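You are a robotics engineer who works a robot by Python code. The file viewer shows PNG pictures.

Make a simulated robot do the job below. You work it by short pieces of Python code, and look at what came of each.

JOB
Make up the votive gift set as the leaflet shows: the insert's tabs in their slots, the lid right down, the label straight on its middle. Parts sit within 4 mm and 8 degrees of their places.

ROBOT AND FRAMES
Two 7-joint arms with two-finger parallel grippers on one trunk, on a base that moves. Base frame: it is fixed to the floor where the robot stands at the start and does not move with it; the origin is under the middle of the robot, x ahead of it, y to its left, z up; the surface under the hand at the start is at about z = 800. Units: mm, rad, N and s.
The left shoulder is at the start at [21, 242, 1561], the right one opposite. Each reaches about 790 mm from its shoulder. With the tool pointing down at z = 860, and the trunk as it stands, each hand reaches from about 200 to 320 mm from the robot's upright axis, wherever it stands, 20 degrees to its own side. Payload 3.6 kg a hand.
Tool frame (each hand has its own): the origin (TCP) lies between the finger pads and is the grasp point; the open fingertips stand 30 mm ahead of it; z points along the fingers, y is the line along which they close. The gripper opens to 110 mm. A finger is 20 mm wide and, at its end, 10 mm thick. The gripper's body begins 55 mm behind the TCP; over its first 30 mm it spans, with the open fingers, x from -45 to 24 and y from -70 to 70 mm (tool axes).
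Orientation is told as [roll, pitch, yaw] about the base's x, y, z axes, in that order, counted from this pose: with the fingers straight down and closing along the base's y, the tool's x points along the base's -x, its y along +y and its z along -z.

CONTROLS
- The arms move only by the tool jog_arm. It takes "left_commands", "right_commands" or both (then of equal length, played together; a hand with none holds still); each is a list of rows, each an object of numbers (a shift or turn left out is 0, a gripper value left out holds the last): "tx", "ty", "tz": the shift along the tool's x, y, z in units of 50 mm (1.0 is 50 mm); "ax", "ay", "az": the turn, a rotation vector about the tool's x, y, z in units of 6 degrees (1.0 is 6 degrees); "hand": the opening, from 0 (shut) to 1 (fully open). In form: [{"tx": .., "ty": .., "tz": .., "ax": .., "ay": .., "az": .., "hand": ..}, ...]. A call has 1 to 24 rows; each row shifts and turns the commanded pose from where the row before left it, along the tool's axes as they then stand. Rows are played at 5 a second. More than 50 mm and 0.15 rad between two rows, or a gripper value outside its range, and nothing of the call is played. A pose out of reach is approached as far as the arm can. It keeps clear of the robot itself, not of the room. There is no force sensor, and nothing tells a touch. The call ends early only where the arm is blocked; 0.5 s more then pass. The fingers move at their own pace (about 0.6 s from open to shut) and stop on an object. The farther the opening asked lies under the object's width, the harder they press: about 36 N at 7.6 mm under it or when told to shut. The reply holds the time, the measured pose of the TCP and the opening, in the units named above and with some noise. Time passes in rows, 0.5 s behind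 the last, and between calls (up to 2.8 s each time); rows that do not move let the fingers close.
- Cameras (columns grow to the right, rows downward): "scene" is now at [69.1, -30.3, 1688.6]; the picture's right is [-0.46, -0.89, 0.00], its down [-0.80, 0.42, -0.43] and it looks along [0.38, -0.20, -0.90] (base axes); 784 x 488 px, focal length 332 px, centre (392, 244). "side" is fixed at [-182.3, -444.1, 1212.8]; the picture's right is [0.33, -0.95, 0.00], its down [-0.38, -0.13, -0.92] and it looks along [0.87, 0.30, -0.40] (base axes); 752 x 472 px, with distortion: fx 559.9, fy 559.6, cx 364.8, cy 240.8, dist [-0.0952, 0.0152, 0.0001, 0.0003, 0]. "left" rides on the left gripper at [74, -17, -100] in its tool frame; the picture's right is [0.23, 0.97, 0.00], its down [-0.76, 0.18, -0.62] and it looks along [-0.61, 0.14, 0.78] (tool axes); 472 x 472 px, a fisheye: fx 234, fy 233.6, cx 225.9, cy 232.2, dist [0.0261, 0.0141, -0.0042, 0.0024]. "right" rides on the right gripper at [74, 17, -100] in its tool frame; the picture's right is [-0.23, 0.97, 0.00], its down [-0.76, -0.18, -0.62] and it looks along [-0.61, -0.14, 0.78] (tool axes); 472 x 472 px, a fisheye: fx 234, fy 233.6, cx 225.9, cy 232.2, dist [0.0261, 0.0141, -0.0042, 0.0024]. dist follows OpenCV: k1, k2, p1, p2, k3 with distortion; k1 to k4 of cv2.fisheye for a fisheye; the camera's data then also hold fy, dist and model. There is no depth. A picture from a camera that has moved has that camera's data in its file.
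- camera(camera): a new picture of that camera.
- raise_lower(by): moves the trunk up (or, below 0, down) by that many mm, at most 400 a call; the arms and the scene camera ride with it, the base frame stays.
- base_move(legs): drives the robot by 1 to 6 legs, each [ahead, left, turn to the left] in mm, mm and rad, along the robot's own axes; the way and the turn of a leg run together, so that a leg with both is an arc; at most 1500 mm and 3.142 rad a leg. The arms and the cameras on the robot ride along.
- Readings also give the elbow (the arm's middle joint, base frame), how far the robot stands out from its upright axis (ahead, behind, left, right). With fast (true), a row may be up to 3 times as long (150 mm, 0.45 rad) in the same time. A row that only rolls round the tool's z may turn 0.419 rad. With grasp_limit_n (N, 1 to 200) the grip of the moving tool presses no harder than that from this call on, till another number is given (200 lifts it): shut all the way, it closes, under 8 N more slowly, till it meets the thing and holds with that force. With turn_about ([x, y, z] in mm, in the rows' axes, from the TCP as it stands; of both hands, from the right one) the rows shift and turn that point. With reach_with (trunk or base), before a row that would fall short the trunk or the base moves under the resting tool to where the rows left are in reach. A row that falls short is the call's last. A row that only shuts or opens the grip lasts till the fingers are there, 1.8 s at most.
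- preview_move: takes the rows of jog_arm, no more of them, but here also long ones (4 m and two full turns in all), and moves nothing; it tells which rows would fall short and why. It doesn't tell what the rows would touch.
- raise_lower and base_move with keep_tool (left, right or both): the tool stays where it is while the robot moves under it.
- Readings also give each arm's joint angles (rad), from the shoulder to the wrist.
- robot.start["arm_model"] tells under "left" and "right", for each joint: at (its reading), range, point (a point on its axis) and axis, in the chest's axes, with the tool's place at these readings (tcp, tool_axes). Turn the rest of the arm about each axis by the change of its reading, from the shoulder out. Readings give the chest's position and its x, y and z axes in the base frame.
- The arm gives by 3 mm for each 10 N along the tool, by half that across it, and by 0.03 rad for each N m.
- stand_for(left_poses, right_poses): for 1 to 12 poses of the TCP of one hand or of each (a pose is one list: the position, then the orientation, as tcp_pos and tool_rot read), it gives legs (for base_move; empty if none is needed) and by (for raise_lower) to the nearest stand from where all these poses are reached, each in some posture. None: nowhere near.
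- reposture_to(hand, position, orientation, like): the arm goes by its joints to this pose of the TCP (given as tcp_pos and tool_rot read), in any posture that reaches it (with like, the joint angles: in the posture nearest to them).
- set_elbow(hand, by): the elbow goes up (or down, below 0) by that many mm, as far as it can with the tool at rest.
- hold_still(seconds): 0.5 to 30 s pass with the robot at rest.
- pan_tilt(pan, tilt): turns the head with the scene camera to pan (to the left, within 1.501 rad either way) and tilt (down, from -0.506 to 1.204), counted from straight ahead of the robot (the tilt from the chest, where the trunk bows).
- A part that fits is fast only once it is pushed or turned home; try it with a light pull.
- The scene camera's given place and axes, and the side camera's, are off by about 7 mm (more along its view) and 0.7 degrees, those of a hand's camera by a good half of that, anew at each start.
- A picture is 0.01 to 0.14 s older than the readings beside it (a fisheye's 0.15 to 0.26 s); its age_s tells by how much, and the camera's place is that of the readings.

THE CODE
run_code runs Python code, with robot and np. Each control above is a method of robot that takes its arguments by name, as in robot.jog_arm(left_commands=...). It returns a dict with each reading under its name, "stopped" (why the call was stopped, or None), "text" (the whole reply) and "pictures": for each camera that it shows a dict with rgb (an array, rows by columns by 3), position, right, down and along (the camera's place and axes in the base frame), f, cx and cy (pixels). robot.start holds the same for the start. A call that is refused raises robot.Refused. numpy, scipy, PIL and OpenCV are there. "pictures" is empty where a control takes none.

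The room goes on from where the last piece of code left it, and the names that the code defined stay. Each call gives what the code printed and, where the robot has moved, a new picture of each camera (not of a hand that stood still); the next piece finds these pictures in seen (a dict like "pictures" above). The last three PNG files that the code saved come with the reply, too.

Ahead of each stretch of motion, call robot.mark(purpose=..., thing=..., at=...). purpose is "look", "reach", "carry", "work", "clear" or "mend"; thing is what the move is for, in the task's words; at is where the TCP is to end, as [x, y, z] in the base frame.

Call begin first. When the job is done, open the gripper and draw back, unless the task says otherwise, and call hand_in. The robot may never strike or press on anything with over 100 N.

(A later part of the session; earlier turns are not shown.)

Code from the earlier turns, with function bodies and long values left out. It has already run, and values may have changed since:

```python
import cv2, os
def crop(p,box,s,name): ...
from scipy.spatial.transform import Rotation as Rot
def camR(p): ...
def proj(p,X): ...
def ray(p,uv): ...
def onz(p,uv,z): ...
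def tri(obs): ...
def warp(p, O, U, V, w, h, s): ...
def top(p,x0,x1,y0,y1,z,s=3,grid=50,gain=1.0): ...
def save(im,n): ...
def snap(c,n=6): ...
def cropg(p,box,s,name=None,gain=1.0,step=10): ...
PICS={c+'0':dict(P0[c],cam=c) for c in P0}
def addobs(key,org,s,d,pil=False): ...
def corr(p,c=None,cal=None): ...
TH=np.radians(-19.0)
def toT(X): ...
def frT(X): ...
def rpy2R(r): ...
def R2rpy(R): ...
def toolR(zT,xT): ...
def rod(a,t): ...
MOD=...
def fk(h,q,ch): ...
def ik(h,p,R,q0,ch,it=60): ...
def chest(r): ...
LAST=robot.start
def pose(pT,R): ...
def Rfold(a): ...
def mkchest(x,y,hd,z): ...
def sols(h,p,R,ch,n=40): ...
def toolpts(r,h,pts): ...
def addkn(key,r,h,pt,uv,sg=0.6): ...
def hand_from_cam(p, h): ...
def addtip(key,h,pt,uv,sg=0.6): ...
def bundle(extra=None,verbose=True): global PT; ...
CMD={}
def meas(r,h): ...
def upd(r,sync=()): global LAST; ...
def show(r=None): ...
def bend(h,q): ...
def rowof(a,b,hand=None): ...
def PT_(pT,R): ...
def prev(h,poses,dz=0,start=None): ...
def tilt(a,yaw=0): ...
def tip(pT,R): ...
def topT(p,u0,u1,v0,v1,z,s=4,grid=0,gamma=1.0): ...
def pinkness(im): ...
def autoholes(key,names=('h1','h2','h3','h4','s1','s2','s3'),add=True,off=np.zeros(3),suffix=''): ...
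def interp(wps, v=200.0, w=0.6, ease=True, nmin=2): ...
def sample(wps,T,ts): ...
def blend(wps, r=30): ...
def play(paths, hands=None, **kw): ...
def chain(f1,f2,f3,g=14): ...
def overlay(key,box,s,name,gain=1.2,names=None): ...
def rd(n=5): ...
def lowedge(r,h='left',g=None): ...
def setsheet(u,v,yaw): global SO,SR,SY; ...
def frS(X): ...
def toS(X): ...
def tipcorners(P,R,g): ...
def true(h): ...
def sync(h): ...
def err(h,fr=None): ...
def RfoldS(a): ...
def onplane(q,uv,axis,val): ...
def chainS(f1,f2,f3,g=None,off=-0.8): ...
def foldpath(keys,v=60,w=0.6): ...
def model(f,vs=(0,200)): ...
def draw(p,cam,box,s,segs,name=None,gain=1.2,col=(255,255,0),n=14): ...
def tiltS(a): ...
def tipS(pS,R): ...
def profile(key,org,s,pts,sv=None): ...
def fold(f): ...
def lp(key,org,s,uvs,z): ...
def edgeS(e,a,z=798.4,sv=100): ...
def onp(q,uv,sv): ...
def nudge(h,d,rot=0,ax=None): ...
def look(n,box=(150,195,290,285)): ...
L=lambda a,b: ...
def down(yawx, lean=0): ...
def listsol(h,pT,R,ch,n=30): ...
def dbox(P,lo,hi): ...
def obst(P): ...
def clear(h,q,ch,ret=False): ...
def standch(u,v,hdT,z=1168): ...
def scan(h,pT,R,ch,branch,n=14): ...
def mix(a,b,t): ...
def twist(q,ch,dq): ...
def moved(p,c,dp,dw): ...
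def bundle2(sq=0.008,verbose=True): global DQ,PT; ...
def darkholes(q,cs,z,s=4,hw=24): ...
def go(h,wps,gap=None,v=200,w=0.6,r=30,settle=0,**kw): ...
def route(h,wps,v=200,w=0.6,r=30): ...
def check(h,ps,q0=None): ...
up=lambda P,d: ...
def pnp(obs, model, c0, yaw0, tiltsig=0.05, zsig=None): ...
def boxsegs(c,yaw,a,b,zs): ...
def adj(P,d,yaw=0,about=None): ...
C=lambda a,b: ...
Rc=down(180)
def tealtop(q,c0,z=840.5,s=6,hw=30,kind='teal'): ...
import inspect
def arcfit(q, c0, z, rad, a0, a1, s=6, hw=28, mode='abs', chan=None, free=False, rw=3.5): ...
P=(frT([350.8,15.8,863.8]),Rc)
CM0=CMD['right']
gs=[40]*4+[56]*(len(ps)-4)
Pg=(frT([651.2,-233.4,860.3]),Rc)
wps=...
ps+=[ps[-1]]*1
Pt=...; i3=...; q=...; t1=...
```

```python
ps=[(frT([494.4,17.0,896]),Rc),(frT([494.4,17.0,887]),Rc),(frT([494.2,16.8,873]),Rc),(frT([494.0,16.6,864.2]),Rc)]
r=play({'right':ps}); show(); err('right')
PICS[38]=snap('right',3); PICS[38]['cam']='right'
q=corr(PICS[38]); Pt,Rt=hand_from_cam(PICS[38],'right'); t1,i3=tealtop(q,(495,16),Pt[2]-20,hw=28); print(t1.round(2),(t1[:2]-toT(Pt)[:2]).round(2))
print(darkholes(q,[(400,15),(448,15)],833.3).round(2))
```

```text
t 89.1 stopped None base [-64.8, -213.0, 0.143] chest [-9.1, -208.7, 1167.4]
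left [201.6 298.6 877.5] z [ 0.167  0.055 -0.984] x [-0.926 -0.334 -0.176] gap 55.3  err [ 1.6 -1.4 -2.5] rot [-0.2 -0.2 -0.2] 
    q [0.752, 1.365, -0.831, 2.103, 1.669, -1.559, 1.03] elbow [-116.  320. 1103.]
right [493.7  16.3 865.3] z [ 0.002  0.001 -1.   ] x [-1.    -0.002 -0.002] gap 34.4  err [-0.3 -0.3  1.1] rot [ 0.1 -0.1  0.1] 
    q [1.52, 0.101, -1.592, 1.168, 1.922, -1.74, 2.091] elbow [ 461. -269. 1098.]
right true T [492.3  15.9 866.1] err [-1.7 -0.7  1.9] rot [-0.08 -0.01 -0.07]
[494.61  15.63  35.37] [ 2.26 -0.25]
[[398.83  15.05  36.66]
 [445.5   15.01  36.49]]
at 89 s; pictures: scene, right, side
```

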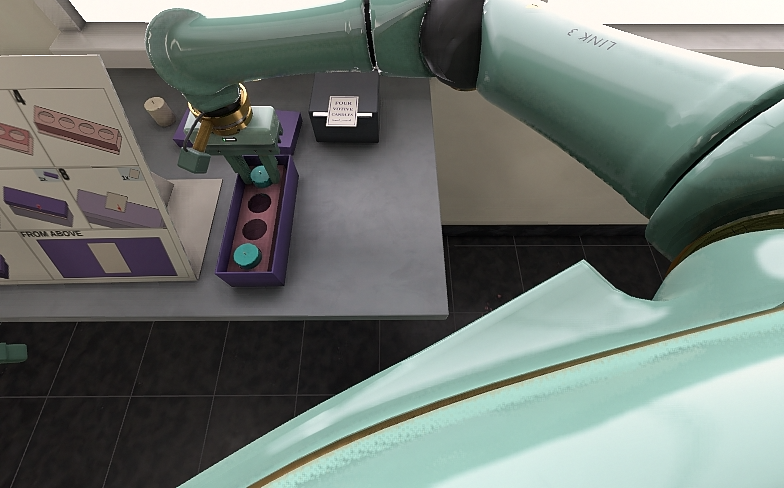

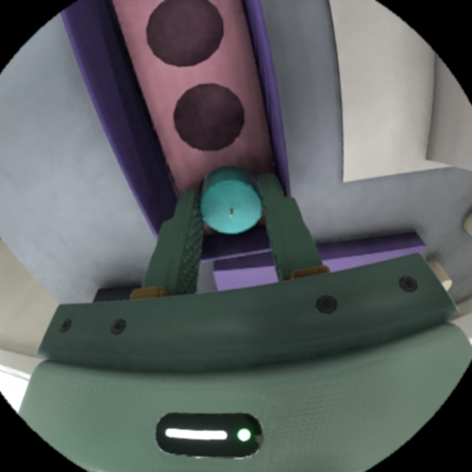

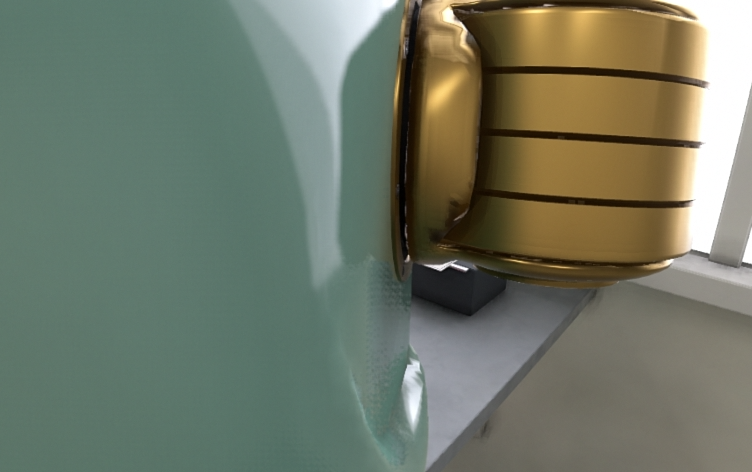

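```python
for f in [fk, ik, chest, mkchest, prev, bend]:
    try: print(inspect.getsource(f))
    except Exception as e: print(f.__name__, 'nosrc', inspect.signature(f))
print({k:v for k,v in robot.start.items() if k not in ('pictures','text','arm_model')})
print(LAST['text'])
print(robot.start['arm_model']['right'])
p=snap('left',3); save(cv2.resize(p['rgb'],None,fx=2,fy=2,interpolation=cv2.INTER_CUBIC),'a.png')
cropg(PICS[35],(350,10,472,200),6,'b.png')
```

```text
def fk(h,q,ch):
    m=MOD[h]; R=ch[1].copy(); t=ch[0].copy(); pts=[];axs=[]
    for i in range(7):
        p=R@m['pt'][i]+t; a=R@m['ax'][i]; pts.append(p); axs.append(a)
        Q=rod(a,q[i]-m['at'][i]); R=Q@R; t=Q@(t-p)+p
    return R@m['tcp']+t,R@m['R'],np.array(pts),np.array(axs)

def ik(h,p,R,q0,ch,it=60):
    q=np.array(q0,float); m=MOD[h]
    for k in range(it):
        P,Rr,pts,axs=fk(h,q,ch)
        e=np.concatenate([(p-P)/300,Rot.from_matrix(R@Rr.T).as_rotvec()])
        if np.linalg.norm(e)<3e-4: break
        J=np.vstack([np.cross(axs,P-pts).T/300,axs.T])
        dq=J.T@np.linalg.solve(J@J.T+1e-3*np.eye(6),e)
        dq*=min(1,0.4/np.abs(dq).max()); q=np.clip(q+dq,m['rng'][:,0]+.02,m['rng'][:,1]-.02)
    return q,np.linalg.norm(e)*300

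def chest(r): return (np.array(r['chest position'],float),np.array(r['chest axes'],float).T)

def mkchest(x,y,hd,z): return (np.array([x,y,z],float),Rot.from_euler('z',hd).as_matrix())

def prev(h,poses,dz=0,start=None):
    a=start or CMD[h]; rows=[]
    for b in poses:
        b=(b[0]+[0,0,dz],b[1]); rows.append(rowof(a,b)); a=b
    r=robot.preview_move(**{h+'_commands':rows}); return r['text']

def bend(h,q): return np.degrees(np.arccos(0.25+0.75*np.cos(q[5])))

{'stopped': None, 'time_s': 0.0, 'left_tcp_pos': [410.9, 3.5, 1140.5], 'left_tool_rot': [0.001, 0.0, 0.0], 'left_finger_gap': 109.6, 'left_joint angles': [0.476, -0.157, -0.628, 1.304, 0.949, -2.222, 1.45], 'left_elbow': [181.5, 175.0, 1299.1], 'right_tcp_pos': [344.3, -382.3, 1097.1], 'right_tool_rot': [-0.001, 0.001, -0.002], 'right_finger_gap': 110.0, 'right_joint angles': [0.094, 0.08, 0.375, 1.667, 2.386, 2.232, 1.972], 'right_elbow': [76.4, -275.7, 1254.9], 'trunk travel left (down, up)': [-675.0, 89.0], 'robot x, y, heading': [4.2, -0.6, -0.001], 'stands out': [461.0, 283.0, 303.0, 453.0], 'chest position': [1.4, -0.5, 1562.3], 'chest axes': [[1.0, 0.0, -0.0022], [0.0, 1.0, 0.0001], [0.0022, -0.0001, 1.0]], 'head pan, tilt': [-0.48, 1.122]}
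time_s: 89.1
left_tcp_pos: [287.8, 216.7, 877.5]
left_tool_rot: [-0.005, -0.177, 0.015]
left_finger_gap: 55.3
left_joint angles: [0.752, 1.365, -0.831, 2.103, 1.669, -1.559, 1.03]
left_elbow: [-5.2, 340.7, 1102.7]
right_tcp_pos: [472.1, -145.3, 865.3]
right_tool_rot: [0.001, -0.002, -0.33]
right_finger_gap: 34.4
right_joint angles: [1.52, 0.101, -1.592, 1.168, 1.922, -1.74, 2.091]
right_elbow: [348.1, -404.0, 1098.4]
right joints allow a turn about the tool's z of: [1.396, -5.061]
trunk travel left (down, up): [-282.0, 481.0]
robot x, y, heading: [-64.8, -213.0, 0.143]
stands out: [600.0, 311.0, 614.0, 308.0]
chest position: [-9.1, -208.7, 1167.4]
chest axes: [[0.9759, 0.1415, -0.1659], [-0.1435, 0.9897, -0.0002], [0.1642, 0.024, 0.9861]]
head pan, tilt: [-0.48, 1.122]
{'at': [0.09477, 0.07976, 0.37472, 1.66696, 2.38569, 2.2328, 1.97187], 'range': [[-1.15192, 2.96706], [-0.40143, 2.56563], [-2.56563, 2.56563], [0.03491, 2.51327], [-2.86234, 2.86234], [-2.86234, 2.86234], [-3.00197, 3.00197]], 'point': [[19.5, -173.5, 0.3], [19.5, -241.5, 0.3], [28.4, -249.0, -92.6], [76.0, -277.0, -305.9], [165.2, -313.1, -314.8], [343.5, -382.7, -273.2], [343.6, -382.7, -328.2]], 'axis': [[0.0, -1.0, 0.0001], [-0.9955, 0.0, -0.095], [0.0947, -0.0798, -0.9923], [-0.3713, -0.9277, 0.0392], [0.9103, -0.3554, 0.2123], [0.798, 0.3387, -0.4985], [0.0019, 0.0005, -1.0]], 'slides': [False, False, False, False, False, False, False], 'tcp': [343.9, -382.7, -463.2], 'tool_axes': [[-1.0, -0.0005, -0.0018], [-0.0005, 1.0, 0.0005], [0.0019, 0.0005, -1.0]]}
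at 89 s; pictures: a.png, b.png
```

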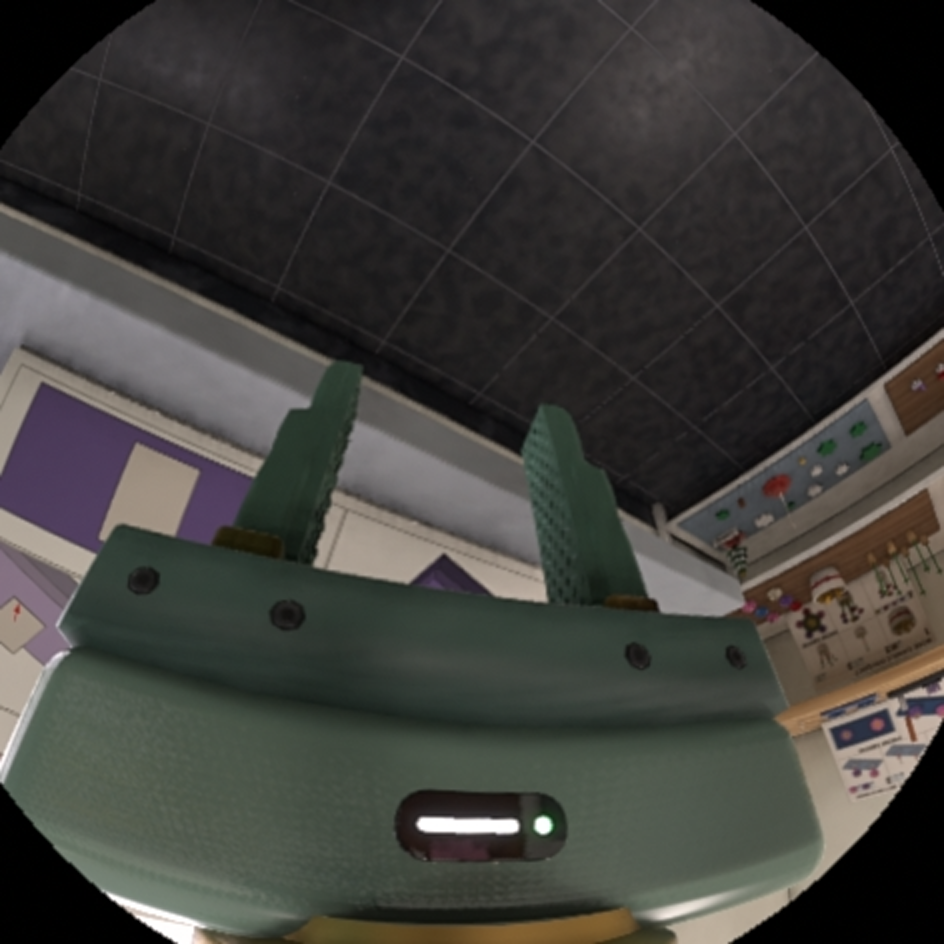

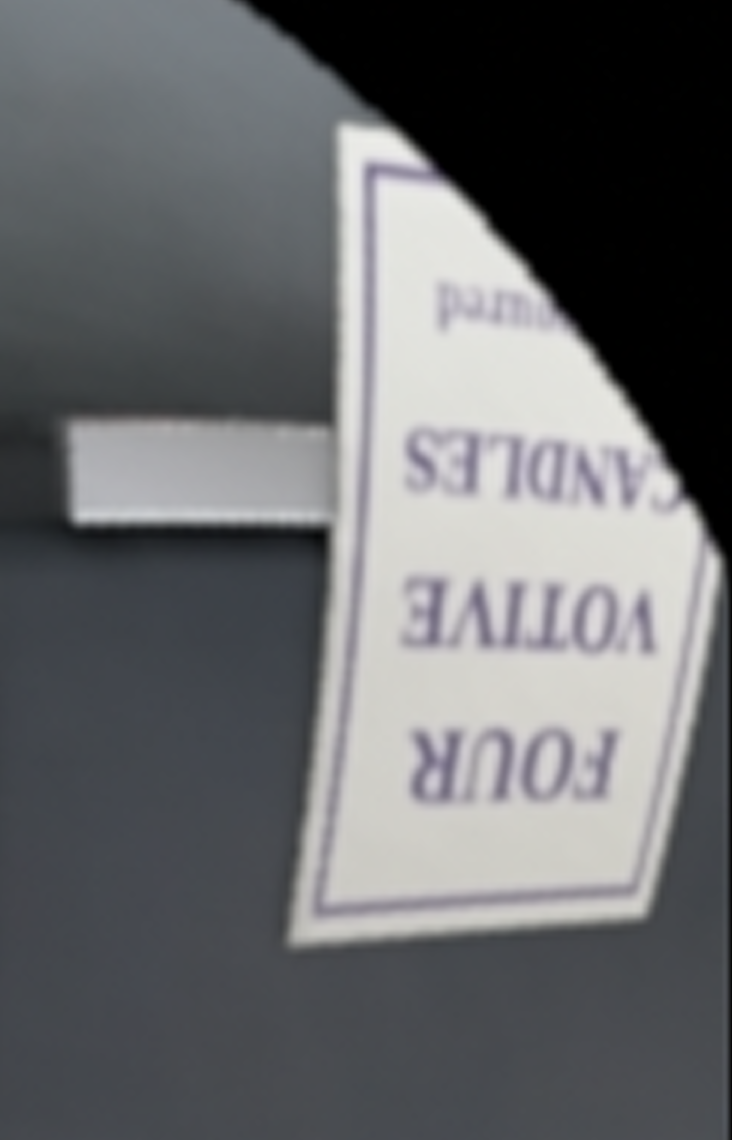

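```python
import time
def stch(u,v,hdT,z):
    f=np.clip((1330-z)/162.,0,1.5); hd=np.radians(hdT)+TH
    c=frT([u,v,z])+(56*f-2)*np.array([np.cos(hd),np.sin(hd),0])
    return (c,Rot.from_euler('ZY',[hd,0.164*f]).as_matrix())
def follow(h,poses,q,ch,step=60):
    out=[]
    P,R,_,_=fk(h,q,ch); a=(P,R)
    for name,b in poses:
        n=int(max(np.linalg.norm(b[0]-a[0])/step,np.linalg.norm(Rot.from_matrix(a[1].T@b[1]).as_rotvec())/0.3))+1
        mc=(999,''); me=0; mm=9
        for t in np.linspace(0,1,n+1)[1:]:
            p=mix(a,b,t); q,e=ik(h,p[0],p[1],q,ch,25); me=max(me,e)
            c=clear(h,q,ch); 
            if c[1] in('leaf','strut','sill','wall'): mc=min(mc,c)
            rg=MOD[h]['rng']; mm=min(mm,np.minimum(q-rg[:,0],rg[:,1]-q).min())
        out.append((name,mc,round(me,1),round(mm,2),q.copy())); a=b
    return out
def gostand(h,q,s0,s1,P):
    for t in np.linspace(0,1,9):
        s=np.array(s0)*(1-t)+np.array(s1)*t; q,e=ik(h,P[0],P[1],q,stch(*s),25)
    return q,e
def TP(u,v,z,yw=180): return (frT([u,v,z]),down(yw))
def task(ya=215,yb=215):
    return [('viaB',TP(600,120,960,yb)),('Bh',TP(662,240,925,yb)),('B',TP(662,240,860,yb)),('Bh',TP(662,240,925,yb)),('via',TP(560,60,935,190)),('h3h',TP(447,16,930)),('h3',TP(447,16,865)),('h3h',TP(447,16,930)),
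            ('via',TP(580,80,935,195)),('Ah',TP(600,290,925,ya)),('A',TP(594,297,860,ya)),('Ah',TP(600,290,925,ya)),('via',TP(580,80,935,195)),('via',TP(470,16,935)),('h2h',TP(399,16,930)),('h2',TP(399,16,865)),('h2h',TP(399,16,930)),
            ('via',TP(520,20,930,220)),('lid',TP(627,88,836,264)),('lidh',TP(620,70,920,264)),('lidb',TP(422,10,900)),('lidp',TP(422,10,870))]
q0=np.array(LAST['right_joint angles']); res=[]; t0=time.time()
for z in (1270,1380):
  for u,v,hd in [(10,-120,55),(10,-120,70),(10,-50,45),(10,-50,60),(10,20,35),(10,20,50),(10,20,65),(10,100,30),(10,100,45),(10,100,60),(10,200,27),(10,200,40),(10,300,15),(10,300,27)]:
    s0=(8,-227,27,z); s1=(u,v,hd,z)
    P=TP(494,16,865+z-1168)
    q,e=ik('right',P[0],P[1],q0,stch(*s0)); q,e=gostand('right',q,s0,s1,P)
    o=follow('right',task(),q,stch(*s1))
    w=min(o,key=lambda x:x[1]); m=min(o,key=lambda x:x[3])
    print(z,u,v,hd,'e',round(e,1),max(x[2] for x in o),'clear',w[0],w[1],'lim',m[0],m[3],m[4].round(2))
print(time.time()-t0)
```

```text
1270 10 -120 55 e 0.0 1417.3 clear via (1, 'wall') lim via 0.02 [ 2.95  2.55  2.53  0.05  2.84 -2.84 -1.59]
1270 10 -120 70 e 0.1 1246.9 clear h2h (-52, 'wall') lim B 0.02 [ 1.22  0.44 -1.43  0.05  2.   -1.43  0.61]
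1270 10 -50 45 e 0.0 1254.0 clear via (-32, 'leaf') lim Bh 0.02 [ 1.37  0.04 -1.3   0.05  1.73 -1.58  0.65]
1270 10 -50 60 e 0.1 6.8 clear via (0, 'leaf') lim h2h 0.1 [ 1.18  1.36 -1.74  2.42  1.46 -1.49  2.64]
1270 10 20 35 e 0.0 1210.2 clear viaB (9, 'leaf') lim Bh 0.02 [ 1.37 -0.05 -1.28  0.05  1.69 -1.57  0.57]
1270 10 20 50 e 0.1 0.1 clear via (0, 'leaf') lim h2h 0.08 [ 1.19  1.35 -1.76  2.43  1.45 -1.49  2.49]
1270 10 20 65 e 0.0 44.9 clear via (0, 'leaf') lim h2h 0.02 [ 1.14  1.73 -1.93  2.49  1.2  -1.29  2.51]
1270 10 100 30 e 0.0 35.7 clear via (-12, 'leaf') lim B 0.02 [ 1.16  0.12 -0.99  0.45  1.33 -1.6   0.65]
1270 10 100 45 e 0.1 0.1 clear via (0, 'leaf') lim h2h 0.03 [ 1.15  1.53 -1.79  2.48  1.37 -1.4   2.26]
1270 10 100 60 e 0.0 54.7 clear via (0, 'leaf') lim h2h 0.02 [ 1.1   1.92 -2.    2.49  1.09 -1.15  2.25]
1270 10 200 27 e 0.0 0.1 clear via (0, 'leaf') lim h2h 0.17 [ 1.12  1.45 -1.65  2.34  1.51 -1.43  1.87]
1270 10 200 40 e 0.1 0.1 clear via (0, 'leaf') lim h2h 0.04 [ 1.09  1.78 -1.81  2.47  1.32 -1.21  1.87]
1270 10 300 15 e 0.0 1335.3 clear viaB (9, 'leaf') lim B 0.02 [ 1.25 -0.   -1.31  0.05  1.7  -1.43  0.12]
1270 10 300 27 e 0.1 0.1 clear via (0, 'leaf') lim h2h 0.22 [ 1.09  1.76 -1.71  2.3   1.49 -1.2   1.45]
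1380 10 -120 55 e 0.0 1486.9 clear lidh (-14, 'wall') lim Bh 0.02 [ 1.07  0.31 -1.19  0.45  1.49 -1.47  0.89]
1380 10 -120 70 e 0.1 108.1 clear Ah (-2, 'leaf') lim Ah 0.02 [ 1.1   0.31 -2.07  0.05  2.64 -1.32  0.69]
1380 10 -50 45 e 0.0 1017.9 clear Ah (-15, 'leaf') lim Ah 0.02 [ 1.02  0.06 -0.67  0.45  0.87 -1.56  0.89]
1380 10 -50 60 e 0.1 1366.8 clear h3h (-20, 'wall') lim Bh 0.02 [ 1.1   0.3  -1.47  0.05  1.98 -1.35  0.54]
1380 10 20 35 e 0.0 124.3 clear Ah (-19, 'leaf') lim Bh 0.02 [ 1.07  0.13 -1.21  0.45  1.42 -1.47  0.74]
1380 10 20 50 e 0.1 1206.1 clear viaB (19, 'leaf') lim Bh 0.02 [ 1.11  0.21 -1.44  0.06  1.89 -1.34  0.47]
1380 10 20 65 e 0.0 1307.2 clear Ah (-34, 'wall') lim B 0.02 [ 0.92  0.45 -1.64  0.05  2.26 -1.17  0.36]
1380 10 100 30 e 0.0 1245.2 clear Bh (15, 'leaf') lim via 0.02 [ 2.95  2.55  2.21  0.05  2.84 -2.84 -1.37]
1380 10 100 45 e 0.1 1352.8 clear via (-24, 'wall') lim B 0.02 [ 0.96  0.4  -1.46  0.45  1.78 -1.22  0.57]
1380 10 100 60 e 0.0 0.1 clear via (0, 'leaf') lim lidb 0.2 [ 1.08  1.43 -2.35  2.1   0.72 -0.77  2.5 ]
1380 10 200 27 e 0.0 1211.2 clear viaB (19, 'leaf') lim Bh 0.02 [ 1.12  0.05 -1.38  0.05  1.75 -1.34  0.24]
1380 10 200 40 e 0.1 1430.5 clear viaB (19, 'leaf') lim B 0.02 [ 0.97  0.26 -1.52  0.05  1.99 -1.18  0.16]
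1380 10 300 15 e 0.0 1101.3 clear lid (-4, 'leaf') lim via 0.02 [ 1.93  0.21  2.55  1.37  2.84 -0.77  0.16]
1380 10 300 27 e 0.1 51.8 clear via (0, 'leaf') lim Bh 0.05 [ 1.1   0.22 -1.48  0.09  1.91 -1.32  0.08]
22.880648851394653
at 89 s; pictures: none, as the robot has not moved
```

```python
def task(ya=225,yb=215):
    return [('via0',TP(570,30,965,190)),('Bh',TP(655,235,915,yb)),('B',TP(662,240,860,yb)),('Bh',TP(655,235,915,yb)),('via1',TP(570,15,935,190)),('h3h',TP(447,16,930)),('h3',TP(447,16,865)),('h3h',TP(447,16,930)),
            ('via2',TP(580,15,935,200)),('Ah',TP(600,290,905,ya)),('A',TP(594,297,860,ya)),('Ah',TP(600,290,905,ya)),('via3',TP(590,100,925,ya-10)),('via4',TP(555,15,935,190)),('h2h',TP(399,16,930)),('h2',TP(399,16,865)),('h2h',TP(399,16,930)),
            ('via5',TP(530,10,930,220)),('lid',TP(627,88,836,264)),('lidh',TP(590,30,920,264)),('lidb',TP(422,10,900)),('lidp',TP(422,10,870)),('lab',TP(585,-117,903)),('labp',TP(422,-15,890,270))]
t0=time.time(); res=[]
for z in (1168,1220,1270):
  for u,v,hd in [(10,-50,62),(-20,-30,62),(10,0,55),(-20,20,55),(10,60,45),(-20,80,47),(10,130,36),(-20,150,38),(10,200,27),(-20,220,30),(10,260,22)]:
    s0=(8,-227,27,z); s1=(u,v,hd,z)
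    P=TP(494,16,max(940,865+z-1168))
    q,e=ik('right',P[0],P[1],q0,stch(*s0)); q,e=gostand('right',q,s0,s1,P)
    o=follow('right',task(),q,stch(*s1))
    w=min(o,key=lambda x:x[1]); Q=np.array([x[4] for x in o])
    print(z,u,v,hd,'e',round(e,1),max(x[2] for x in o),'clear',w[0],w[1],'qmin',Q.min(0).round(2),'qmax',Q.max(0).round(2))
print(time.time()-t0)
```

```text
1168 10 -50 62 e 0.0 99.5 clear h2h (5, 'leaf') qmin [ 1.43  0.77 -1.95  1.12  1.5  -1.86  0.35] qmax [ 1.75  2.12 -1.56  2.49  2.15 -1.36  2.7 ]
1168 -20 -30 62 e 0.0 77.1 clear Bh (12, 'leaf') qmin [ 1.46  0.82 -1.97  1.03  1.52 -1.85  0.22] qmax [ 1.78  2.12 -1.55  2.49  2.15 -1.34  2.49]
1168 10 0 55 e 0.0 109.0 clear Bh (12, 'leaf') qmin [ 1.4   0.72 -1.91  1.16  1.49 -1.86  0.31] qmax [ 1.69  2.04 -1.53  2.49  2.15 -1.39  2.59]
1168 -20 20 55 e 0.0 80.2 clear Bh (12, 'leaf') qmin [ 1.42  0.77 -1.92  1.07  1.51 -1.86  0.18] qmax [ 1.71  2.03 -1.52  2.49  2.15 -1.38  2.38]
1168 10 60 45 e 0.1 98.6 clear Bh (12, 'leaf') qmin [ 1.36  0.61 -1.82  1.15  1.51 -1.87  0.25] qmax [ 1.66  1.89 -1.49  2.49  2.15 -1.47  2.44]
1168 -20 80 47 e 0.1 73.5 clear Bh (12, 'leaf') qmin [ 1.4   0.71 -1.86  1.1   1.52 -1.86  0.11] qmax [ 1.65  1.92 -1.49  2.49  2.15 -1.42  2.21]
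1168 10 130 36 e 0.1 83.6 clear Bh (12, 'leaf') qmin [ 1.34  0.56 -1.76  1.16  1.53 -1.89  0.14] qmax [ 1.64  1.77 -1.46  2.49  2.15 -1.51  2.2 ]
1168 -20 150 38 e 0.0 49.2 clear A (-1, 'leaf') qmin [ 1.37  0.66 -1.79  1.1   1.55 -1.88  0.  ] qmax [ 1.62  1.85 -1.45  2.49  2.15 -1.45  1.99]
1168 10 200 27 e 0.0 46.7 clear A (-7, 'leaf') qmin [ 1.32  0.51 -1.68  1.13  1.57 -1.9   0.  ] qmax [ 1.62  1.72 -1.43  2.49  2.16 -1.51  1.94]
1168 -20 220 30 e 0.0 10.2 clear A (-16, 'leaf') qmin [ 1.35  0.63 -1.71  1.07  1.61 -1.89 -0.13] qmax [ 1.6   1.83 -1.42  2.49  2.16 -1.42  1.75]
1168 10 260 22 e 0.0 12.5 clear A (-19, 'leaf') qmin [ 1.32  0.54 -1.66  1.14  1.61 -1.91 -0.13] qmax [ 1.6   1.75 -1.4   2.49  2.16 -1.45  1.69]
1220 10 -50 62 e 0.0 44.4 clear Bh (12, 'leaf') qmin [ 1.2   0.65 -1.87  0.86  1.33 -1.64  0.28] qmax [ 1.49  1.97 -1.54  2.49  2.   -1.21  2.68]
1220 -20 -30 62 e 0.0 25.3 clear Bh (12, 'leaf') qmin [ 1.2   0.69 -1.86  0.75  1.34 -1.63  0.14] qmax [ 1.47  1.97 -1.52  2.49  2.02 -1.2   2.48]
1220 10 0 55 e 0.1 53.0 clear Bh (12, 'leaf') qmin [ 1.18  0.61 -1.85  0.92  1.31 -1.66  0.24] qmax [ 1.49  1.9  -1.53  2.49  1.98 -1.24  2.57]
1220 -20 20 55 e 0.1 27.9 clear Bh (12, 'leaf') qmin [ 1.18  0.64 -1.83  0.8   1.34 -1.65  0.1 ] qmax [ 1.47  1.89 -1.51  2.49  1.99 -1.23  2.38]
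1220 10 60 45 e 0.1 43.1 clear Bh (12, 'leaf') qmin [ 1.17  0.5  -1.79  0.89  1.34 -1.69  0.16] qmax [ 1.49  1.76 -1.5   2.49  1.98 -1.3   2.41]
1220 -20 80 47 e 0.1 21.8 clear Bh (12, 'leaf') qmin [ 1.17  0.6  -1.8   0.83  1.35 -1.67  0.02] qmax [ 1.46  1.8  -1.49  2.49  1.99 -1.27  2.21]
1220 10 130 36 e 0.1 29.6 clear A (11, 'leaf') qmin [ 1.15  0.46 -1.75  0.91  1.36 -1.71  0.04] qmax [ 1.48  1.65 -1.49  2.49  1.99 -1.35  2.17]
1220 -20 150 38 e 0.1 0.1 clear A (5, 'leaf') qmin [ 1.16  0.55 -1.75  0.82  1.38 -1.69 -0.1 ] qmax [ 1.46  1.7  -1.47  2.49  2.   -1.3   1.98]
1220 10 200 27 e 0.0 0.1 clear A (-1, 'leaf') qmin [ 1.14  0.42 -1.71  0.86  1.41 -1.73 -0.11] qmax [ 1.47  1.59 -1.46  2.48  2.   -1.37  1.91]
1220 -20 220 30 e 0.0 0.1 clear A (-2, 'leaf') qmin [ 1.15  0.52 -1.71  0.79  1.44 -1.71 -0.24] qmax [ 1.45  1.69 -1.45  2.41  2.02 -1.28  1.72]
1220 10 260 22 e 0.0 0.1 clear A (-6, 'leaf') qmin [ 1.14  0.46 -1.69  0.88  1.45 -1.74 -0.25] qmax [ 1.46  1.63 -1.46  2.41  2.01 -1.32  1.66]
1270 10 -50 62 e 0.1 0.1 clear Bh (12, 'leaf') qmin [ 1.07  0.43 -1.88  0.33  1.22 -1.51  0.18] qmax [ 1.34  1.81 -1.51  2.44  1.99 -1.02  2.65]
1270 -20 -30 62 e 0.0 10.2 clear Bh (12, 'leaf') qmin [ 1.04  0.44 -1.85  0.39  1.23 -1.52  0.04] qmax [ 1.32  1.82 -1.5   2.41  2.01 -0.99  2.47]
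1270 10 0 55 e 0.1 0.1 clear Bh (12, 'leaf') qmin [ 1.05  0.43 -1.87  0.49  1.2  -1.52  0.13] qmax [ 1.34  1.75 -1.52  2.46  1.95 -1.05  2.54]
1270 -20 20 55 e 0.1 1363.5 clear Bh (12, 'leaf') qmin [ 1.23 -0.38 -1.62  0.05  1.13 -2.48 -2.98] qmax [2.95 1.51 2.55 2.45 2.84 1.   1.72]
1270 10 60 45 e 0.1 0.1 clear Bh (12, 'leaf') qmin [ 1.03  0.33 -1.81  0.41  1.23 -1.56  0.04] qmax [ 1.34  1.63 -1.49  2.44  1.91 -1.13  2.38]
1270 -20 80 47 e 0.1 1392.0 clear Bh (12, 'leaf') qmin [ 1.24 -0.38 -1.6   0.05  1.08 -2.84 -2.98] qmax [2.95 1.58 2.55 2.49 2.84 0.97 2.98]
1270 10 130 36 e 0.0 0.1 clear Bh (12, 'leaf') qmin [ 1.01  0.3  -1.77  0.45  1.25 -1.58 -0.09] qmax [ 1.34  1.53 -1.48  2.41  1.89 -1.19  2.14]
1270 -20 150 38 e 0.1 1403.6 clear Bh (12, 'leaf') qmin [ 1.24 -0.38 -1.57  0.05  0.52 -2.65 -2.98] qmax [2.95 1.63 2.55 2.39 2.84 0.96 1.79]
1270 10 200 27 e 0.0 0.1 clear A (8, 'leaf') qmin [ 0.99  0.16 -1.71  0.28  1.3  -1.6  -0.26] qmax [ 1.33  1.46 -1.45  2.34  1.89 -1.26  1.87]
1270 -20 220 30 e 0.0 7.7 clear A (4, 'leaf') qmin [ 0.93  0.29 -1.64  0.32  1.34 -1.6  -0.38] qmax [ 1.31  1.56 -1.41  2.28  1.95 -1.17  1.71]
1270 10 260 22 e 0.0 0.1 clear A (5, 'leaf') qmin [ 0.99  0.21 -1.69  0.37  1.35 -1.6  -0.41] qmax [ 1.32  1.51 -1.46  2.28  1.93 -1.21  1.63]
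14.018077373504639
at 89 s; pictures: none, as the robot has not moved
```

```python
def task(ya=235,yb=225):
    return [('via0',TP(615,80,950,205)),('Bh',TP(658,235,895,yb)),('B',TP(662,240,860,yb)),('Bh',TP(655,230,905,yb)),('via1a',TP(610,80,925,205)),('via1',TP(560,15,928,185)),('h3h',TP(447,16,925)),('h3',TP(447,16,865)),('h3h',TP(447,16,915)),
            ('via2',TP(570,15,915,195)),('via2b',TP(605,90,910,220)),('Ah',TP(598,292,895,ya)),('A',TP(594,297,860,ya)),('Ah',TP(600,290,900,ya)),('via3',TP(605,90,915,220)),('via4',TP(560,15,928,185)),('h2h',TP(399,16,925)),('h2',TP(399,16,865)),('h2h',TP(399,16,915)),
            ('via5',TP(540,10,915,220)),('lid',TP(627,88,836,264)),('lidh',TP(590,30,915,264)),('lidb',TP(422,10,900)),('lidp',TP(422,10,870)),('lab',TP(585,-117,903)),('labp',TP(422,-15,890,270))]
def evalstand(s0,s1,P,qs,tk=None,chf=stch,verbose=False):
    q,e=ik('right',P[0],P[1],qs,chf(*s0))
    for t in np.linspace(0,1,9):
        s=np.array(s0)*(1-t)+np.array(s1)*t; q,e=ik('right',P[0],P[1],q,chf(*s),25)
    o=follow('right',tk or task(),q,chf(*s1))
    w=sorted(o,key=lambda x:x[1])[:3]; Q=np.array([x[4] for x in o])
    print(s1,'e',round(e,1),max(x[2] for x in o),'clear',[(x[0],x[1][0]) for x in w],'qmin',Q.min(0).round(2),'qmax',Q.max(0).round(2))
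    return o
for z,L in ((1270,[(10,80,45),(10,130,40),(10,170,35)]),(1320,[(10,20,60),(10,80,52),(10,130,45),(10,180,40),(10,130,55)]),(1370,[(10,80,62),(10,130,55),(10,180,50),(10,130,65)])):
    for u,v,hd in L:
        evalstand((8,-227,27,z),(u,v,hd,z),TP(560,-10,905+z-1168),q0)
```

```text
(10, 80, 45, 1270) e 0.1 0.1 clear [('via5', 17), ('lidb', 18), ('h3h', 19)] qmin [ 1.01  0.43 -1.83  0.63  1.19 -1.53  0.02] qmax [ 1.31  1.67 -1.5   2.45  1.88 -1.1   2.32]
(10, 130, 40, 1270) e 0.0 0.1 clear [('via5', 17), ('lidb', 18), ('h3h', 19)] qmin [ 1.    0.46 -1.82  0.71  1.18 -1.54 -0.07] qmax [ 1.3   1.63 -1.49  2.45  1.88 -1.12  2.16]
(10, 170, 35, 1270) e 0.0 0.1 clear [('via5', 17), ('lidb', 18), ('h3h', 19)] qmin [ 0.98  0.45 -1.77  0.7   1.21 -1.56 -0.15] qmax [ 1.29  1.56 -1.48  2.41  1.88 -1.16  2.01]
(10, 20, 60, 1320) e 0.0 1343.5 clear [('via5', 17), ('lidb', 18), ('h2', 19)] qmin [ 1.08 -0.38 -2.55  0.05 -2.73 -2.38 -2.98] qmax [2.95 1.82 0.01 2.36 2.37 1.16 1.26]
(10, 80, 52, 1320) e 0.1 0.1 clear [('via5', 17), ('lidb', 18), ('h3h', 19)] qmin [ 0.9   0.48 -1.99  0.4   0.99 -1.35 -0.09] qmax [ 1.19  1.67 -1.53  2.35  1.94 -0.82  2.39]
(10, 130, 45, 1320) e 0.1 0.1 clear [('via5', 17), ('lidb', 18), ('h3h', 19)] qmin [ 0.86  0.41 -1.92  0.35  1.02 -1.38 -0.19] qmax [ 1.17  1.6  -1.49  2.33  1.89 -0.88  2.2 ]
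(10, 180, 40, 1320) e 0.1 0.1 clear [('via5', 17), ('lidb', 18), ('h3h', 19)] qmin [ 0.84  0.44 -1.88  0.45  1.04 -1.39 -0.29] qmax [ 1.16  1.55 -1.49  2.3   1.87 -0.91  2.03]
(10, 130, 55, 1320) e 0.0 0.1 clear [('via5', 17), ('lidb', 18), ('h3h', 19)] qmin [ 1.01  0.77 -2.25  0.88  0.77 -1.21 -0.16] qmax [ 1.25  1.81 -1.72  2.4   1.96 -0.7   2.42]
(10, 80, 62, 1370) e 0.0 0.1 clear [('via5', 17), ('lidb', 18), ('h3h', 19)] qmin [ 0.86  0.67 -2.36  0.51  0.63 -1.09 -0.25] qmax [ 1.28  1.69 -1.67  2.27  2.08 -0.44  2.7 ]
(10, 130, 55, 1370) e 0.0 0.1 clear [('via5', 17), ('lidb', 18), ('h3h', 19)] qmin [ 0.8   0.64 -2.23  0.51  0.68 -1.14 -0.31] qmax [ 1.15  1.63 -1.61  2.25  2.   -0.49  2.49]
(10, 180, 50, 1370) e 0.1 0.1 clear [('via5', 17), ('lidb', 18), ('h3h', 19)] qmin [ 0.77  0.65 -2.18  0.57  0.68 -1.14 -0.42] qmax [ 1.11  1.59 -1.6   2.22  2.05 -0.53  2.33]
(10, 130, 65, 1370) e 0.0 0.2 clear [('via5', 17), ('lidb', 18), ('h3h', 19)] qmin [ 0.76  0.9  -2.55  0.88  0.28 -0.89 -0.36] qmax [ 1.29  1.76 -1.97  2.28  2.36 -0.24  2.98]
at 89 s; pictures: none, as the robot has not moved
```

```python
p['cam']='left'; q=corr(p)
for uv in [(340,262),(390,215),(440,180),(468,165),(331,255)]:
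    print(uv, toT(onz(q,uv,0)).round())
P=(frT([494.0,16.0,864.3]),Rc)
wps=[(frT([494,16,905]),Rc),(frT([535,0,915]),Rc)]
CM0=CMD['right']; CMD['right']=P
ps=route('right',wps,v=150,r=12); CMD['right']=CM0
ps=[P]+[up(P,7)]+[x for x in ps if x[0][2]>878]
print([tuple(int(x) for x in toT(p_[0]).round()) for p_ in ps])
if check('right',ps):
    robot.mark(purpose='clear',thing='second teal candle',at=[float(x) for x in frT([535,0,915])])
    r=play({'right':ps[:1]},{'right':40}); print(r['right_finger_gap'])
    r=play({'right':ps[1:]},{'right':40})
    robot.mark(purpose='reach',thing='cream candle',at=[float(x) for x in frT([662,240,860])])
    r=robot.raise_lower(by=145); upd(r,['left','right']); print(r['text']); show()
```

```text
(340, 262) [ 829. 1697.    0.]
(390, 215) [ 305. 1555.    0.]
(440, 180) [ -87. 1578.   -0.]
(468, 165) [-299. 1639.   -0.]
(331, 255) [ 815. 1557.   -0.]
[(494, 16, 864), (494, 16, 871), (494, 16, 878), (498, 14, 904), (523, 5, 912), (535, 0, 915)]
6 rows; every row is in reach ; min clear (27, 'leaf') end (56, 'leaf') [ 1.6   0.16 -1.55  1.13  2.03 -1.84  2.03]
40.0
time_s: 93.8
left_tcp_pos: [290.2, 217.3, 1022.1]
left_tool_rot: [-0.003, -0.173, 0.013]
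left_finger_gap: 55.3
left_joint angles: [0.756, 1.239, -0.88, 1.951, 1.691, -1.641, 0.997]
left_elbow: [-14.4, 325.3, 1231.7]
right_tcp_pos: [506.1, -174.5, 1058.1]
right_tool_rot: [0.0, -0.001, -0.33]
right_finger_gap: 40.0
right_joint angles: [1.422, 0.024, -1.353, 0.822, 1.899, -1.929, 1.873]
right_elbow: [307.9, -385.4, 1253.6]
trunk travel left (down, up): [-427.0, 336.0]
robot x, y, heading: [-64.8, -213.0, 0.143]
stands out: [627.0, 311.0, 603.0, 301.0]
chest position: [-46.8, -215.1, 1313.1]
chest axes: [[0.9879, 0.1432, -0.059], [-0.1435, 0.9897, -0.0002], [0.0584, 0.0087, 0.9983]]
head pan, tilt: [-0.48, 1.122]
t 93.8 stopped None base [-64.8, -213.0, 0.143] chest [-46.8, -215.1, 1313.1]
left [ 203.6  299.9 1022.1] z [ 0.163  0.055 -0.985] x [-0.927 -0.333 -0.172] gap 55.3  err [0. 0. 0.] rot [0. 0. 0.] 
    q [0.756, 1.239, -0.88, 1.951, 1.691, -1.641, 0.997] elbow [-120.  303. 1232.]
right [ 535.3   -0.2 1058.1] z [ 0.001  0.    -1.   ] x [-1.    -0.002 -0.001] gap 40.0  err [0. 0. 0.] rot [0. 0. 0.] 
    q [1.422, 0.024, -1.353, 0.822, 1.899, -1.929, 1.873] elbow [ 417. -264. 1254.]
at 94 s; pictures: scene, right, left, side
```

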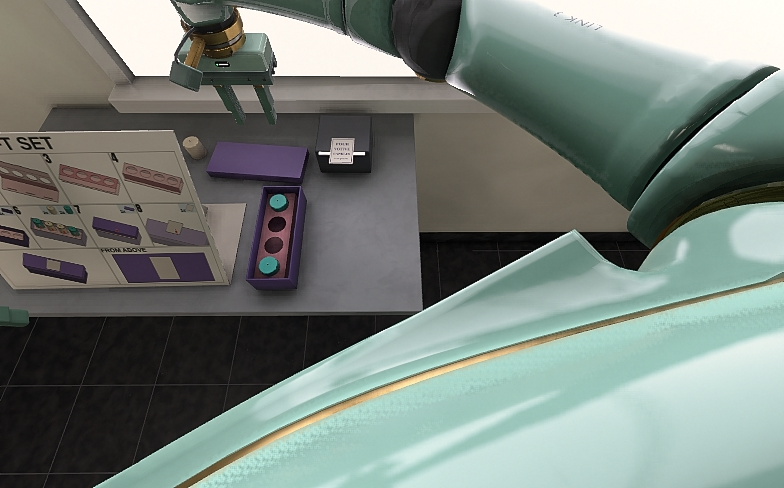

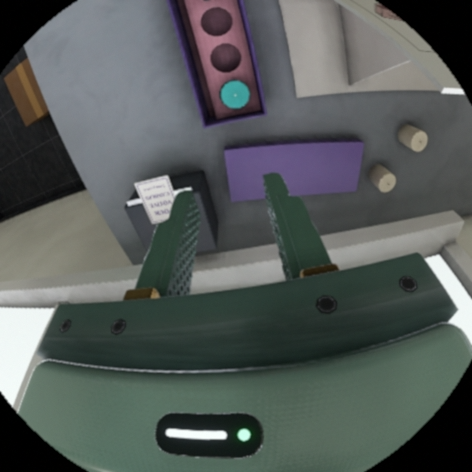

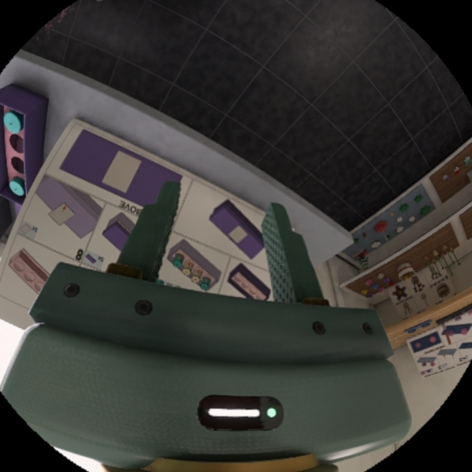

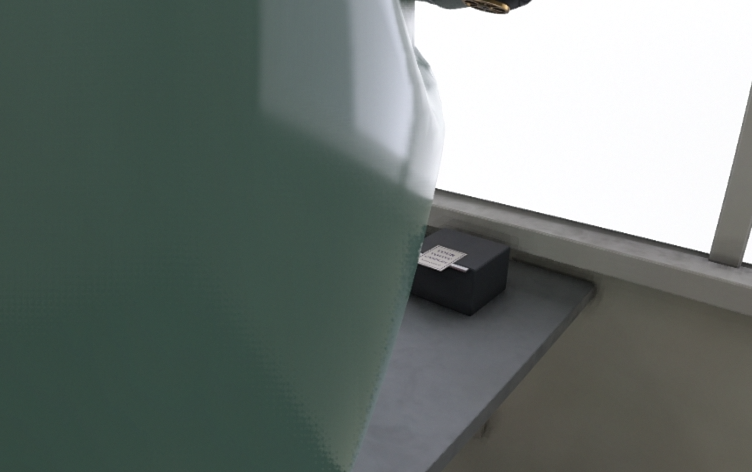

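```python
for c,k in (('right',39),('scene',40),('left',41)):
    PICS[k]=snap(c); PICS[k]['cam']=c
q=corr(PICS[39])
for c0 in [(594,297),(662,240)]:
    print(tealtop(q,c0,841,kind='cream')[0].round(1))
save(topT(q,540,730,-60,350,841,s=3,grid=20,gamma=1.3),'a.png')
def stch2(u,v,hdT,z=1313):
    hd=np.radians(hdT)+TH
    return (frT([u,v,z])+18*np.array([np.cos(hd),np.sin(hd),0]),Rot.from_euler('ZY',[hd,0.059]).as_matrix())
qn=np.array(LAST['right_joint angles']); b=LAST['robot x, y, heading']; bT=toT([b[0],b[1],0]); h0=np.degrees(b[2]-TH); print(bT,h0)
for u,v,hd in [(10,60,55),(10,100,50),(10,130,48),(10,130,43),(10,170,42),(10,200,38)]:
    o=evalstand((bT[0],bT[1],h0,1313),(u,v,hd,1313),CMD['right'],qn,chf=stch2)
    print('     ',[(x[0],x[1]) for x in o if x[0] in ('A','B','Ah','lid')])
```

```text
[592.7 298.1  35.7]
[662.6 240.8  35.5]
[   8.076 -222.492    0.   ] 27.193296470370775
(10, 60, 55, 1313) e 0.0 0.1 clear [('via5', 17), ('lidb', 18), ('h3h', 19)] qmin [ 0.67  0.6  -1.67  0.72  0.96 -1.46  0.01] qmax [ 1.12  1.74 -1.37  2.42  1.79 -0.7   2.44]
      [('B', (33, 'sill')), ('Ah', (42, 'leaf')), ('A', (38, 'leaf')), ('Ah', (51, 'leaf')), ('lid', (56, 'leaf'))]
(10, 100, 50, 1313) e 0.0 0.1 clear [('via5', 17), ('lidb', 18), ('h3h', 19)] qmin [ 0.64  0.59 -1.64  0.75  0.96 -1.49 -0.05] qmax [ 1.11  1.71 -1.35  2.41  1.77 -0.76  2.32]
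      [('B', (33, 'sill')), ('Ah', (42, 'leaf')), ('A', (35, 'leaf')), ('Ah', (51, 'leaf')), ('lid', (56, 'leaf'))]
(10, 130, 48, 1313) e 0.1 0.1 clear [('via5', 17), ('lidb', 18), ('h3h', 19)] qmin [ 0.64  0.64 -1.66  0.83  0.93 -1.48 -0.1 ] qmax [ 1.1   1.71 -1.36  2.41  1.8  -0.75  2.25]
      [('B', (33, 'sill')), ('Ah', (42, 'leaf')), ('A', (36, 'leaf')), ('Ah', (51, 'leaf')), ('lid', (56, 'leaf'))]
(10, 130, 43, 1313) e 0.0 0.1 clear [('via5', 17), ('lidb', 18), ('h3h', 19)] qmin [ 0.6   0.47 -1.53  0.61  1.04 -1.55 -0.12] qmax [ 1.1   1.61 -1.29  2.37  1.77 -0.9   2.16]
      [('B', (33, 'sill')), ('Ah', (42, 'leaf')), ('A', (24, 'leaf')), ('Ah', (51, 'leaf')), ('lid', (56, 'leaf'))]
(10, 170, 42, 1313) e 0.1 0.1 clear [('via5', 17), ('lidb', 18), ('h3h', 19)] qmin [ 0.6   0.59 -1.59  0.78  0.98 -1.52 -0.19] qmax [ 1.09  1.64 -1.32  2.37  1.85 -0.85  2.08]
      [('B', (33, 'sill')), ('Ah', (42, 'leaf')), ('A', (28, 'leaf')), ('Ah', (51, 'leaf')), ('lid', (56, 'leaf'))]
(10, 200, 38, 1313) e 0.1 0.1 clear [('via5', 17), ('lidb', 18), ('h3h', 19)] qmin [ 0.58  0.56 -1.55  0.75  1.02 -1.55 -0.26] qmax [ 1.08  1.61 -1.3   2.34  1.89 -0.92  1.95]
      [('B', (33, 'sill')), ('Ah', (42, 'leaf')), ('A', (22, 'leaf')), ('Ah', (50, 'leaf')), ('lid', (56, 'leaf'))]
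at 94 s; pictures: a.png
```

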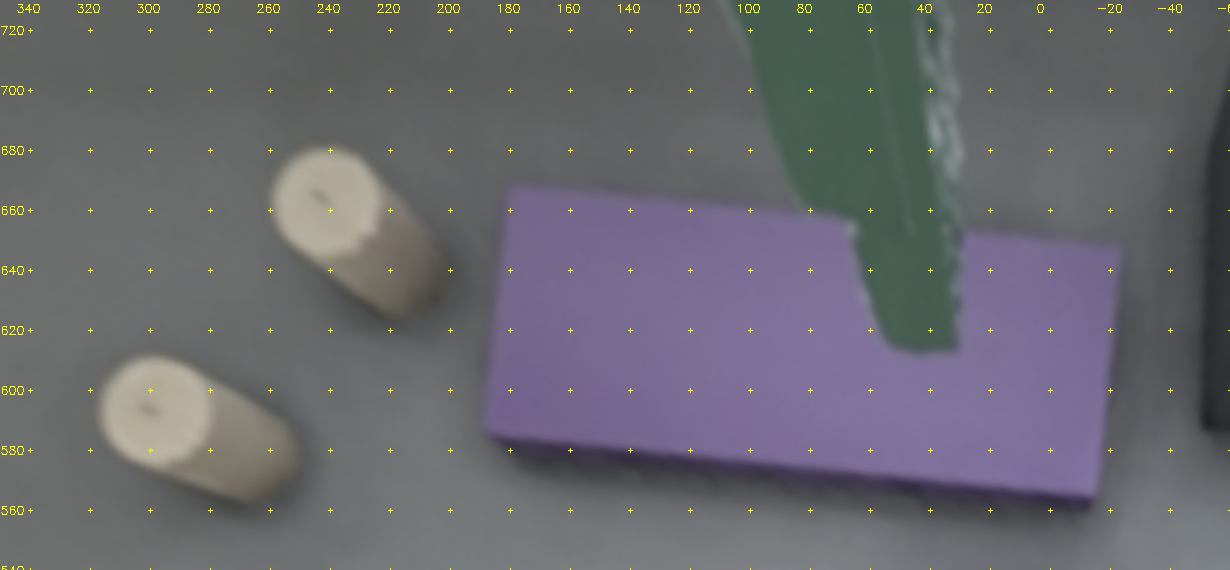

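```python
tgt=np.array([10,110.]); dth=np.radians(48-h0); d=tgt-bT[:2]; a=np.radians(h0)+dth/2
leg=[float(d[0]*np.cos(a)+d[1]*np.sin(a)),float(-d[0]*np.sin(a)+d[1]*np.cos(a)),float(dth)]; print(leg)
r=robot.base_move(legs=[leg],keep_tool='right'); upd(r,['left','right']); print(r['text']); show()
b=LAST['robot x, y, heading']; print(toT([b[0],b[1],0]),np.degrees(b[2]-TH))
```

```text
[204.37724813106786, 262.2684736007863, 0.36314548307835554]
time_s: 101.1
left_tcp_pos: [216.1, 633.0, 1022.6]
left_tool_rot: [-0.002, -0.174, 0.382]
left_finger_gap: 55.3
left_joint angles: [0.757, 1.241, -0.878, 1.953, 1.693, -1.642, 0.998]
left_elbow: [-106.9, 625.4, 1229.7]
right_tcp_pos: [506.0, -168.5, 1059.4]
right_tool_rot: [0.005, -0.002, -0.327]
right_finger_gap: 40.0
right_joint angles: [1.119, 1.773, -1.353, 2.192, 1.927, -1.52, 1.728]
right_elbow: [324.2, -377.8, 1334.1]
trunk travel left (down, up): [-426.0, 337.0]
robot x, y, heading: [40.5, 97.2, 0.512]
stands out: [452.0, 301.0, 602.0, 617.0]
chest position: [58.4, 108.0, 1313.2]
chest axes: [[0.8701, 0.4893, -0.0584], [-0.4902, 0.8716, 0.0003], [0.051, 0.0284, 0.9983]]
head pan, tilt: [-0.48, 1.122]
t 101.1 stopped None base [40.5, 97.2, 0.512] chest [58.4, 108.0, 1313.2]
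left [  -1.8  668.9 1022.6] z [ 0.132  0.112 -0.985] x [-0.745 -0.645 -0.173] gap 55.3  err [0. 0. 0.] rot [0. 0. 0.] 
    q [0.757, 1.241, -0.878, 1.953, 1.693, -1.642, 0.998] elbow [-305.  557. 1230.]
right [ 533.3    5.4 1059.4] z [ 0.002  0.005 -1.   ] x [-1.    -0.005 -0.002] gap 40.0  err [0. 0. 0.] rot [0. 0. 0.] 
    q [1.119, 1.773, -1.353, 2.192, 1.927, -1.52, 1.728] elbow [ 430. -252. 1334.]
[  6.648 105.09    0.   ] 48.335439110698154
at 101 s; pictures: scene, right, left, side
```

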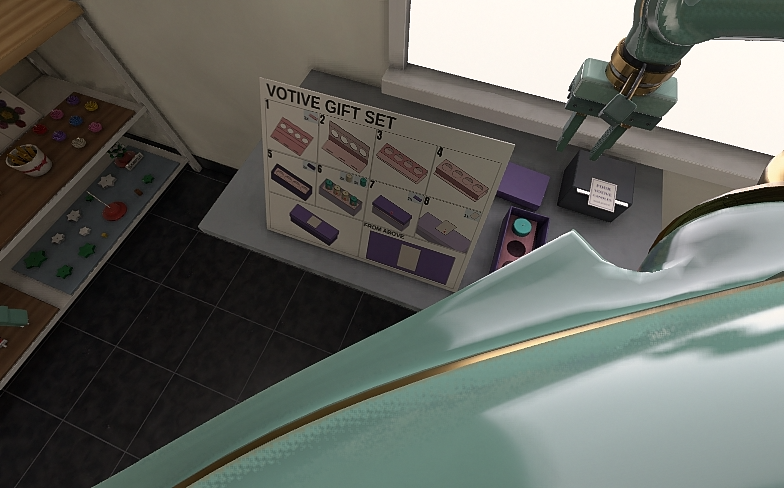

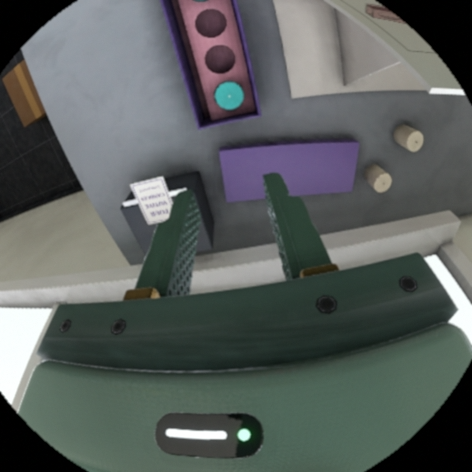

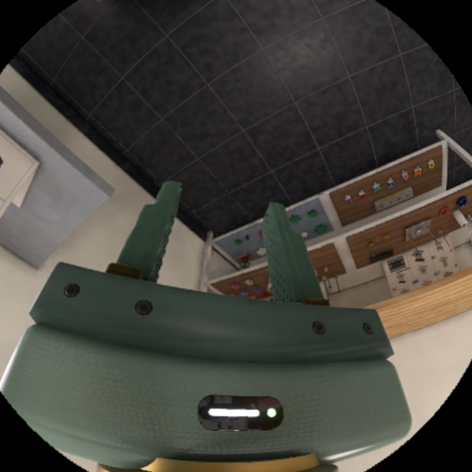

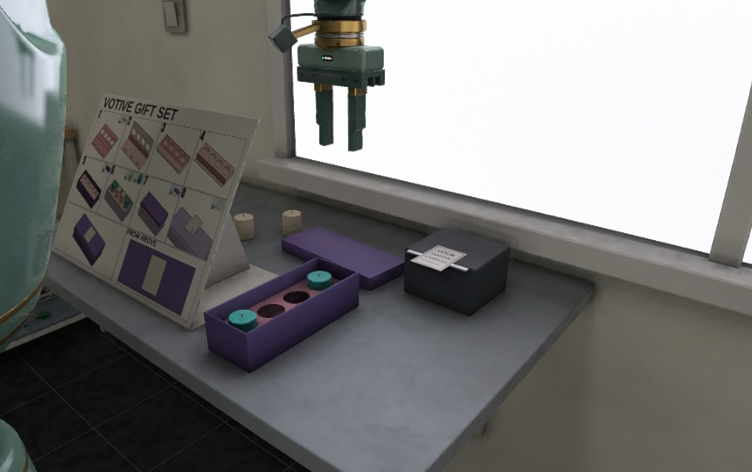

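```python
PICS[42]=snap('right'); PICS[42]['cam']='right'; q=corr(PICS[42])
for c0 in [(594,297),(662,240)]: print(tealtop(q,c0,841,kind='cream')[0].round(1))
print(darkholes(q,[(399,15),(447,15)],833.3).round(1))
PICS[43]=snap('side'); PICS[43]['cam']='side'
cropg(PICS[43],(190,200,520,380),4,'a.png',gain=1.3)
wps=[TP(610,70,975,200),TP(655,215,915,220),TP(661.5,240.5,888,220)]
ps=route('right',wps,v=220,r=40); ps+=[ps[-1]]
print([tuple(int(x) for x in toT(p_[0]).round()) for p_ in ps])
if check('right',ps):
    r=play({'right':ps},{'right':56}); show()
    PICS[44]=snap('right'); PICS[44]['cam']='right'; err('right')
    q=corr(PICS[44]); t1,i3=tealtop(q,(662,240.5),841,hw=28,kind='cream'); print(t1.round(2),tealtop(q,(594,297),841,kind='cream')[0].round(1)); save(i3,'b.png')
```

```text
[594.8 298.3  36. ]
[664.4 240.4  36.1]
[[399.4  14.7  37.1]
 [447.2  14.6  37. ]]
[(545, 16, 1046), (569, 36, 1020), (593, 57, 993), (613, 85, 971), (626, 120, 954), (637, 157, 939), (648, 193, 924), (658, 227, 903), (662, 241, 888), (662, 241, 888)]
10 rows; every row is in reach ; min clear (35, 'leaf') end (54, 'sill') [ 1.11  0.68 -1.37  0.85  1.76 -1.42  0.72]
t 103.4 stopped None base [40.5, 97.1, 0.51] chest [58.5, 108.3, 1313.6]
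left [  -1.6  669.1 1022.4] z [ 0.132  0.112 -0.985] x [-0.745 -0.645 -0.173] gap 55.3  err [ 0.1  0.3 -0.2] rot [0. 0. 0.] 
    q [0.757, 1.241, -0.878, 1.953, 1.693, -1.642, 0.998] elbow [-301.  558. 1231.]
right [661.9 240.3 888. ] z [-0.003  0.002 -1.   ] x [-0.771 -0.637  0.001] gap 56.1  err [ 0.4 -0.2  0. ] rot [ 0.1  0.2 -0.4] 
    q [1.103, 0.679, -1.361, 0.836, 1.761, -1.428, 0.716] elbow [ 493.   33. 1187.]
right true T [663.1 239.  888.9] err [ 1.6 -1.5  0.9] rot [-0.06  0.01 -0.47]
[664.74 241.3   35.56] [594.5 298.9  35.7]
at 103 s; pictures: scene, right, side, a.png, b.png
```

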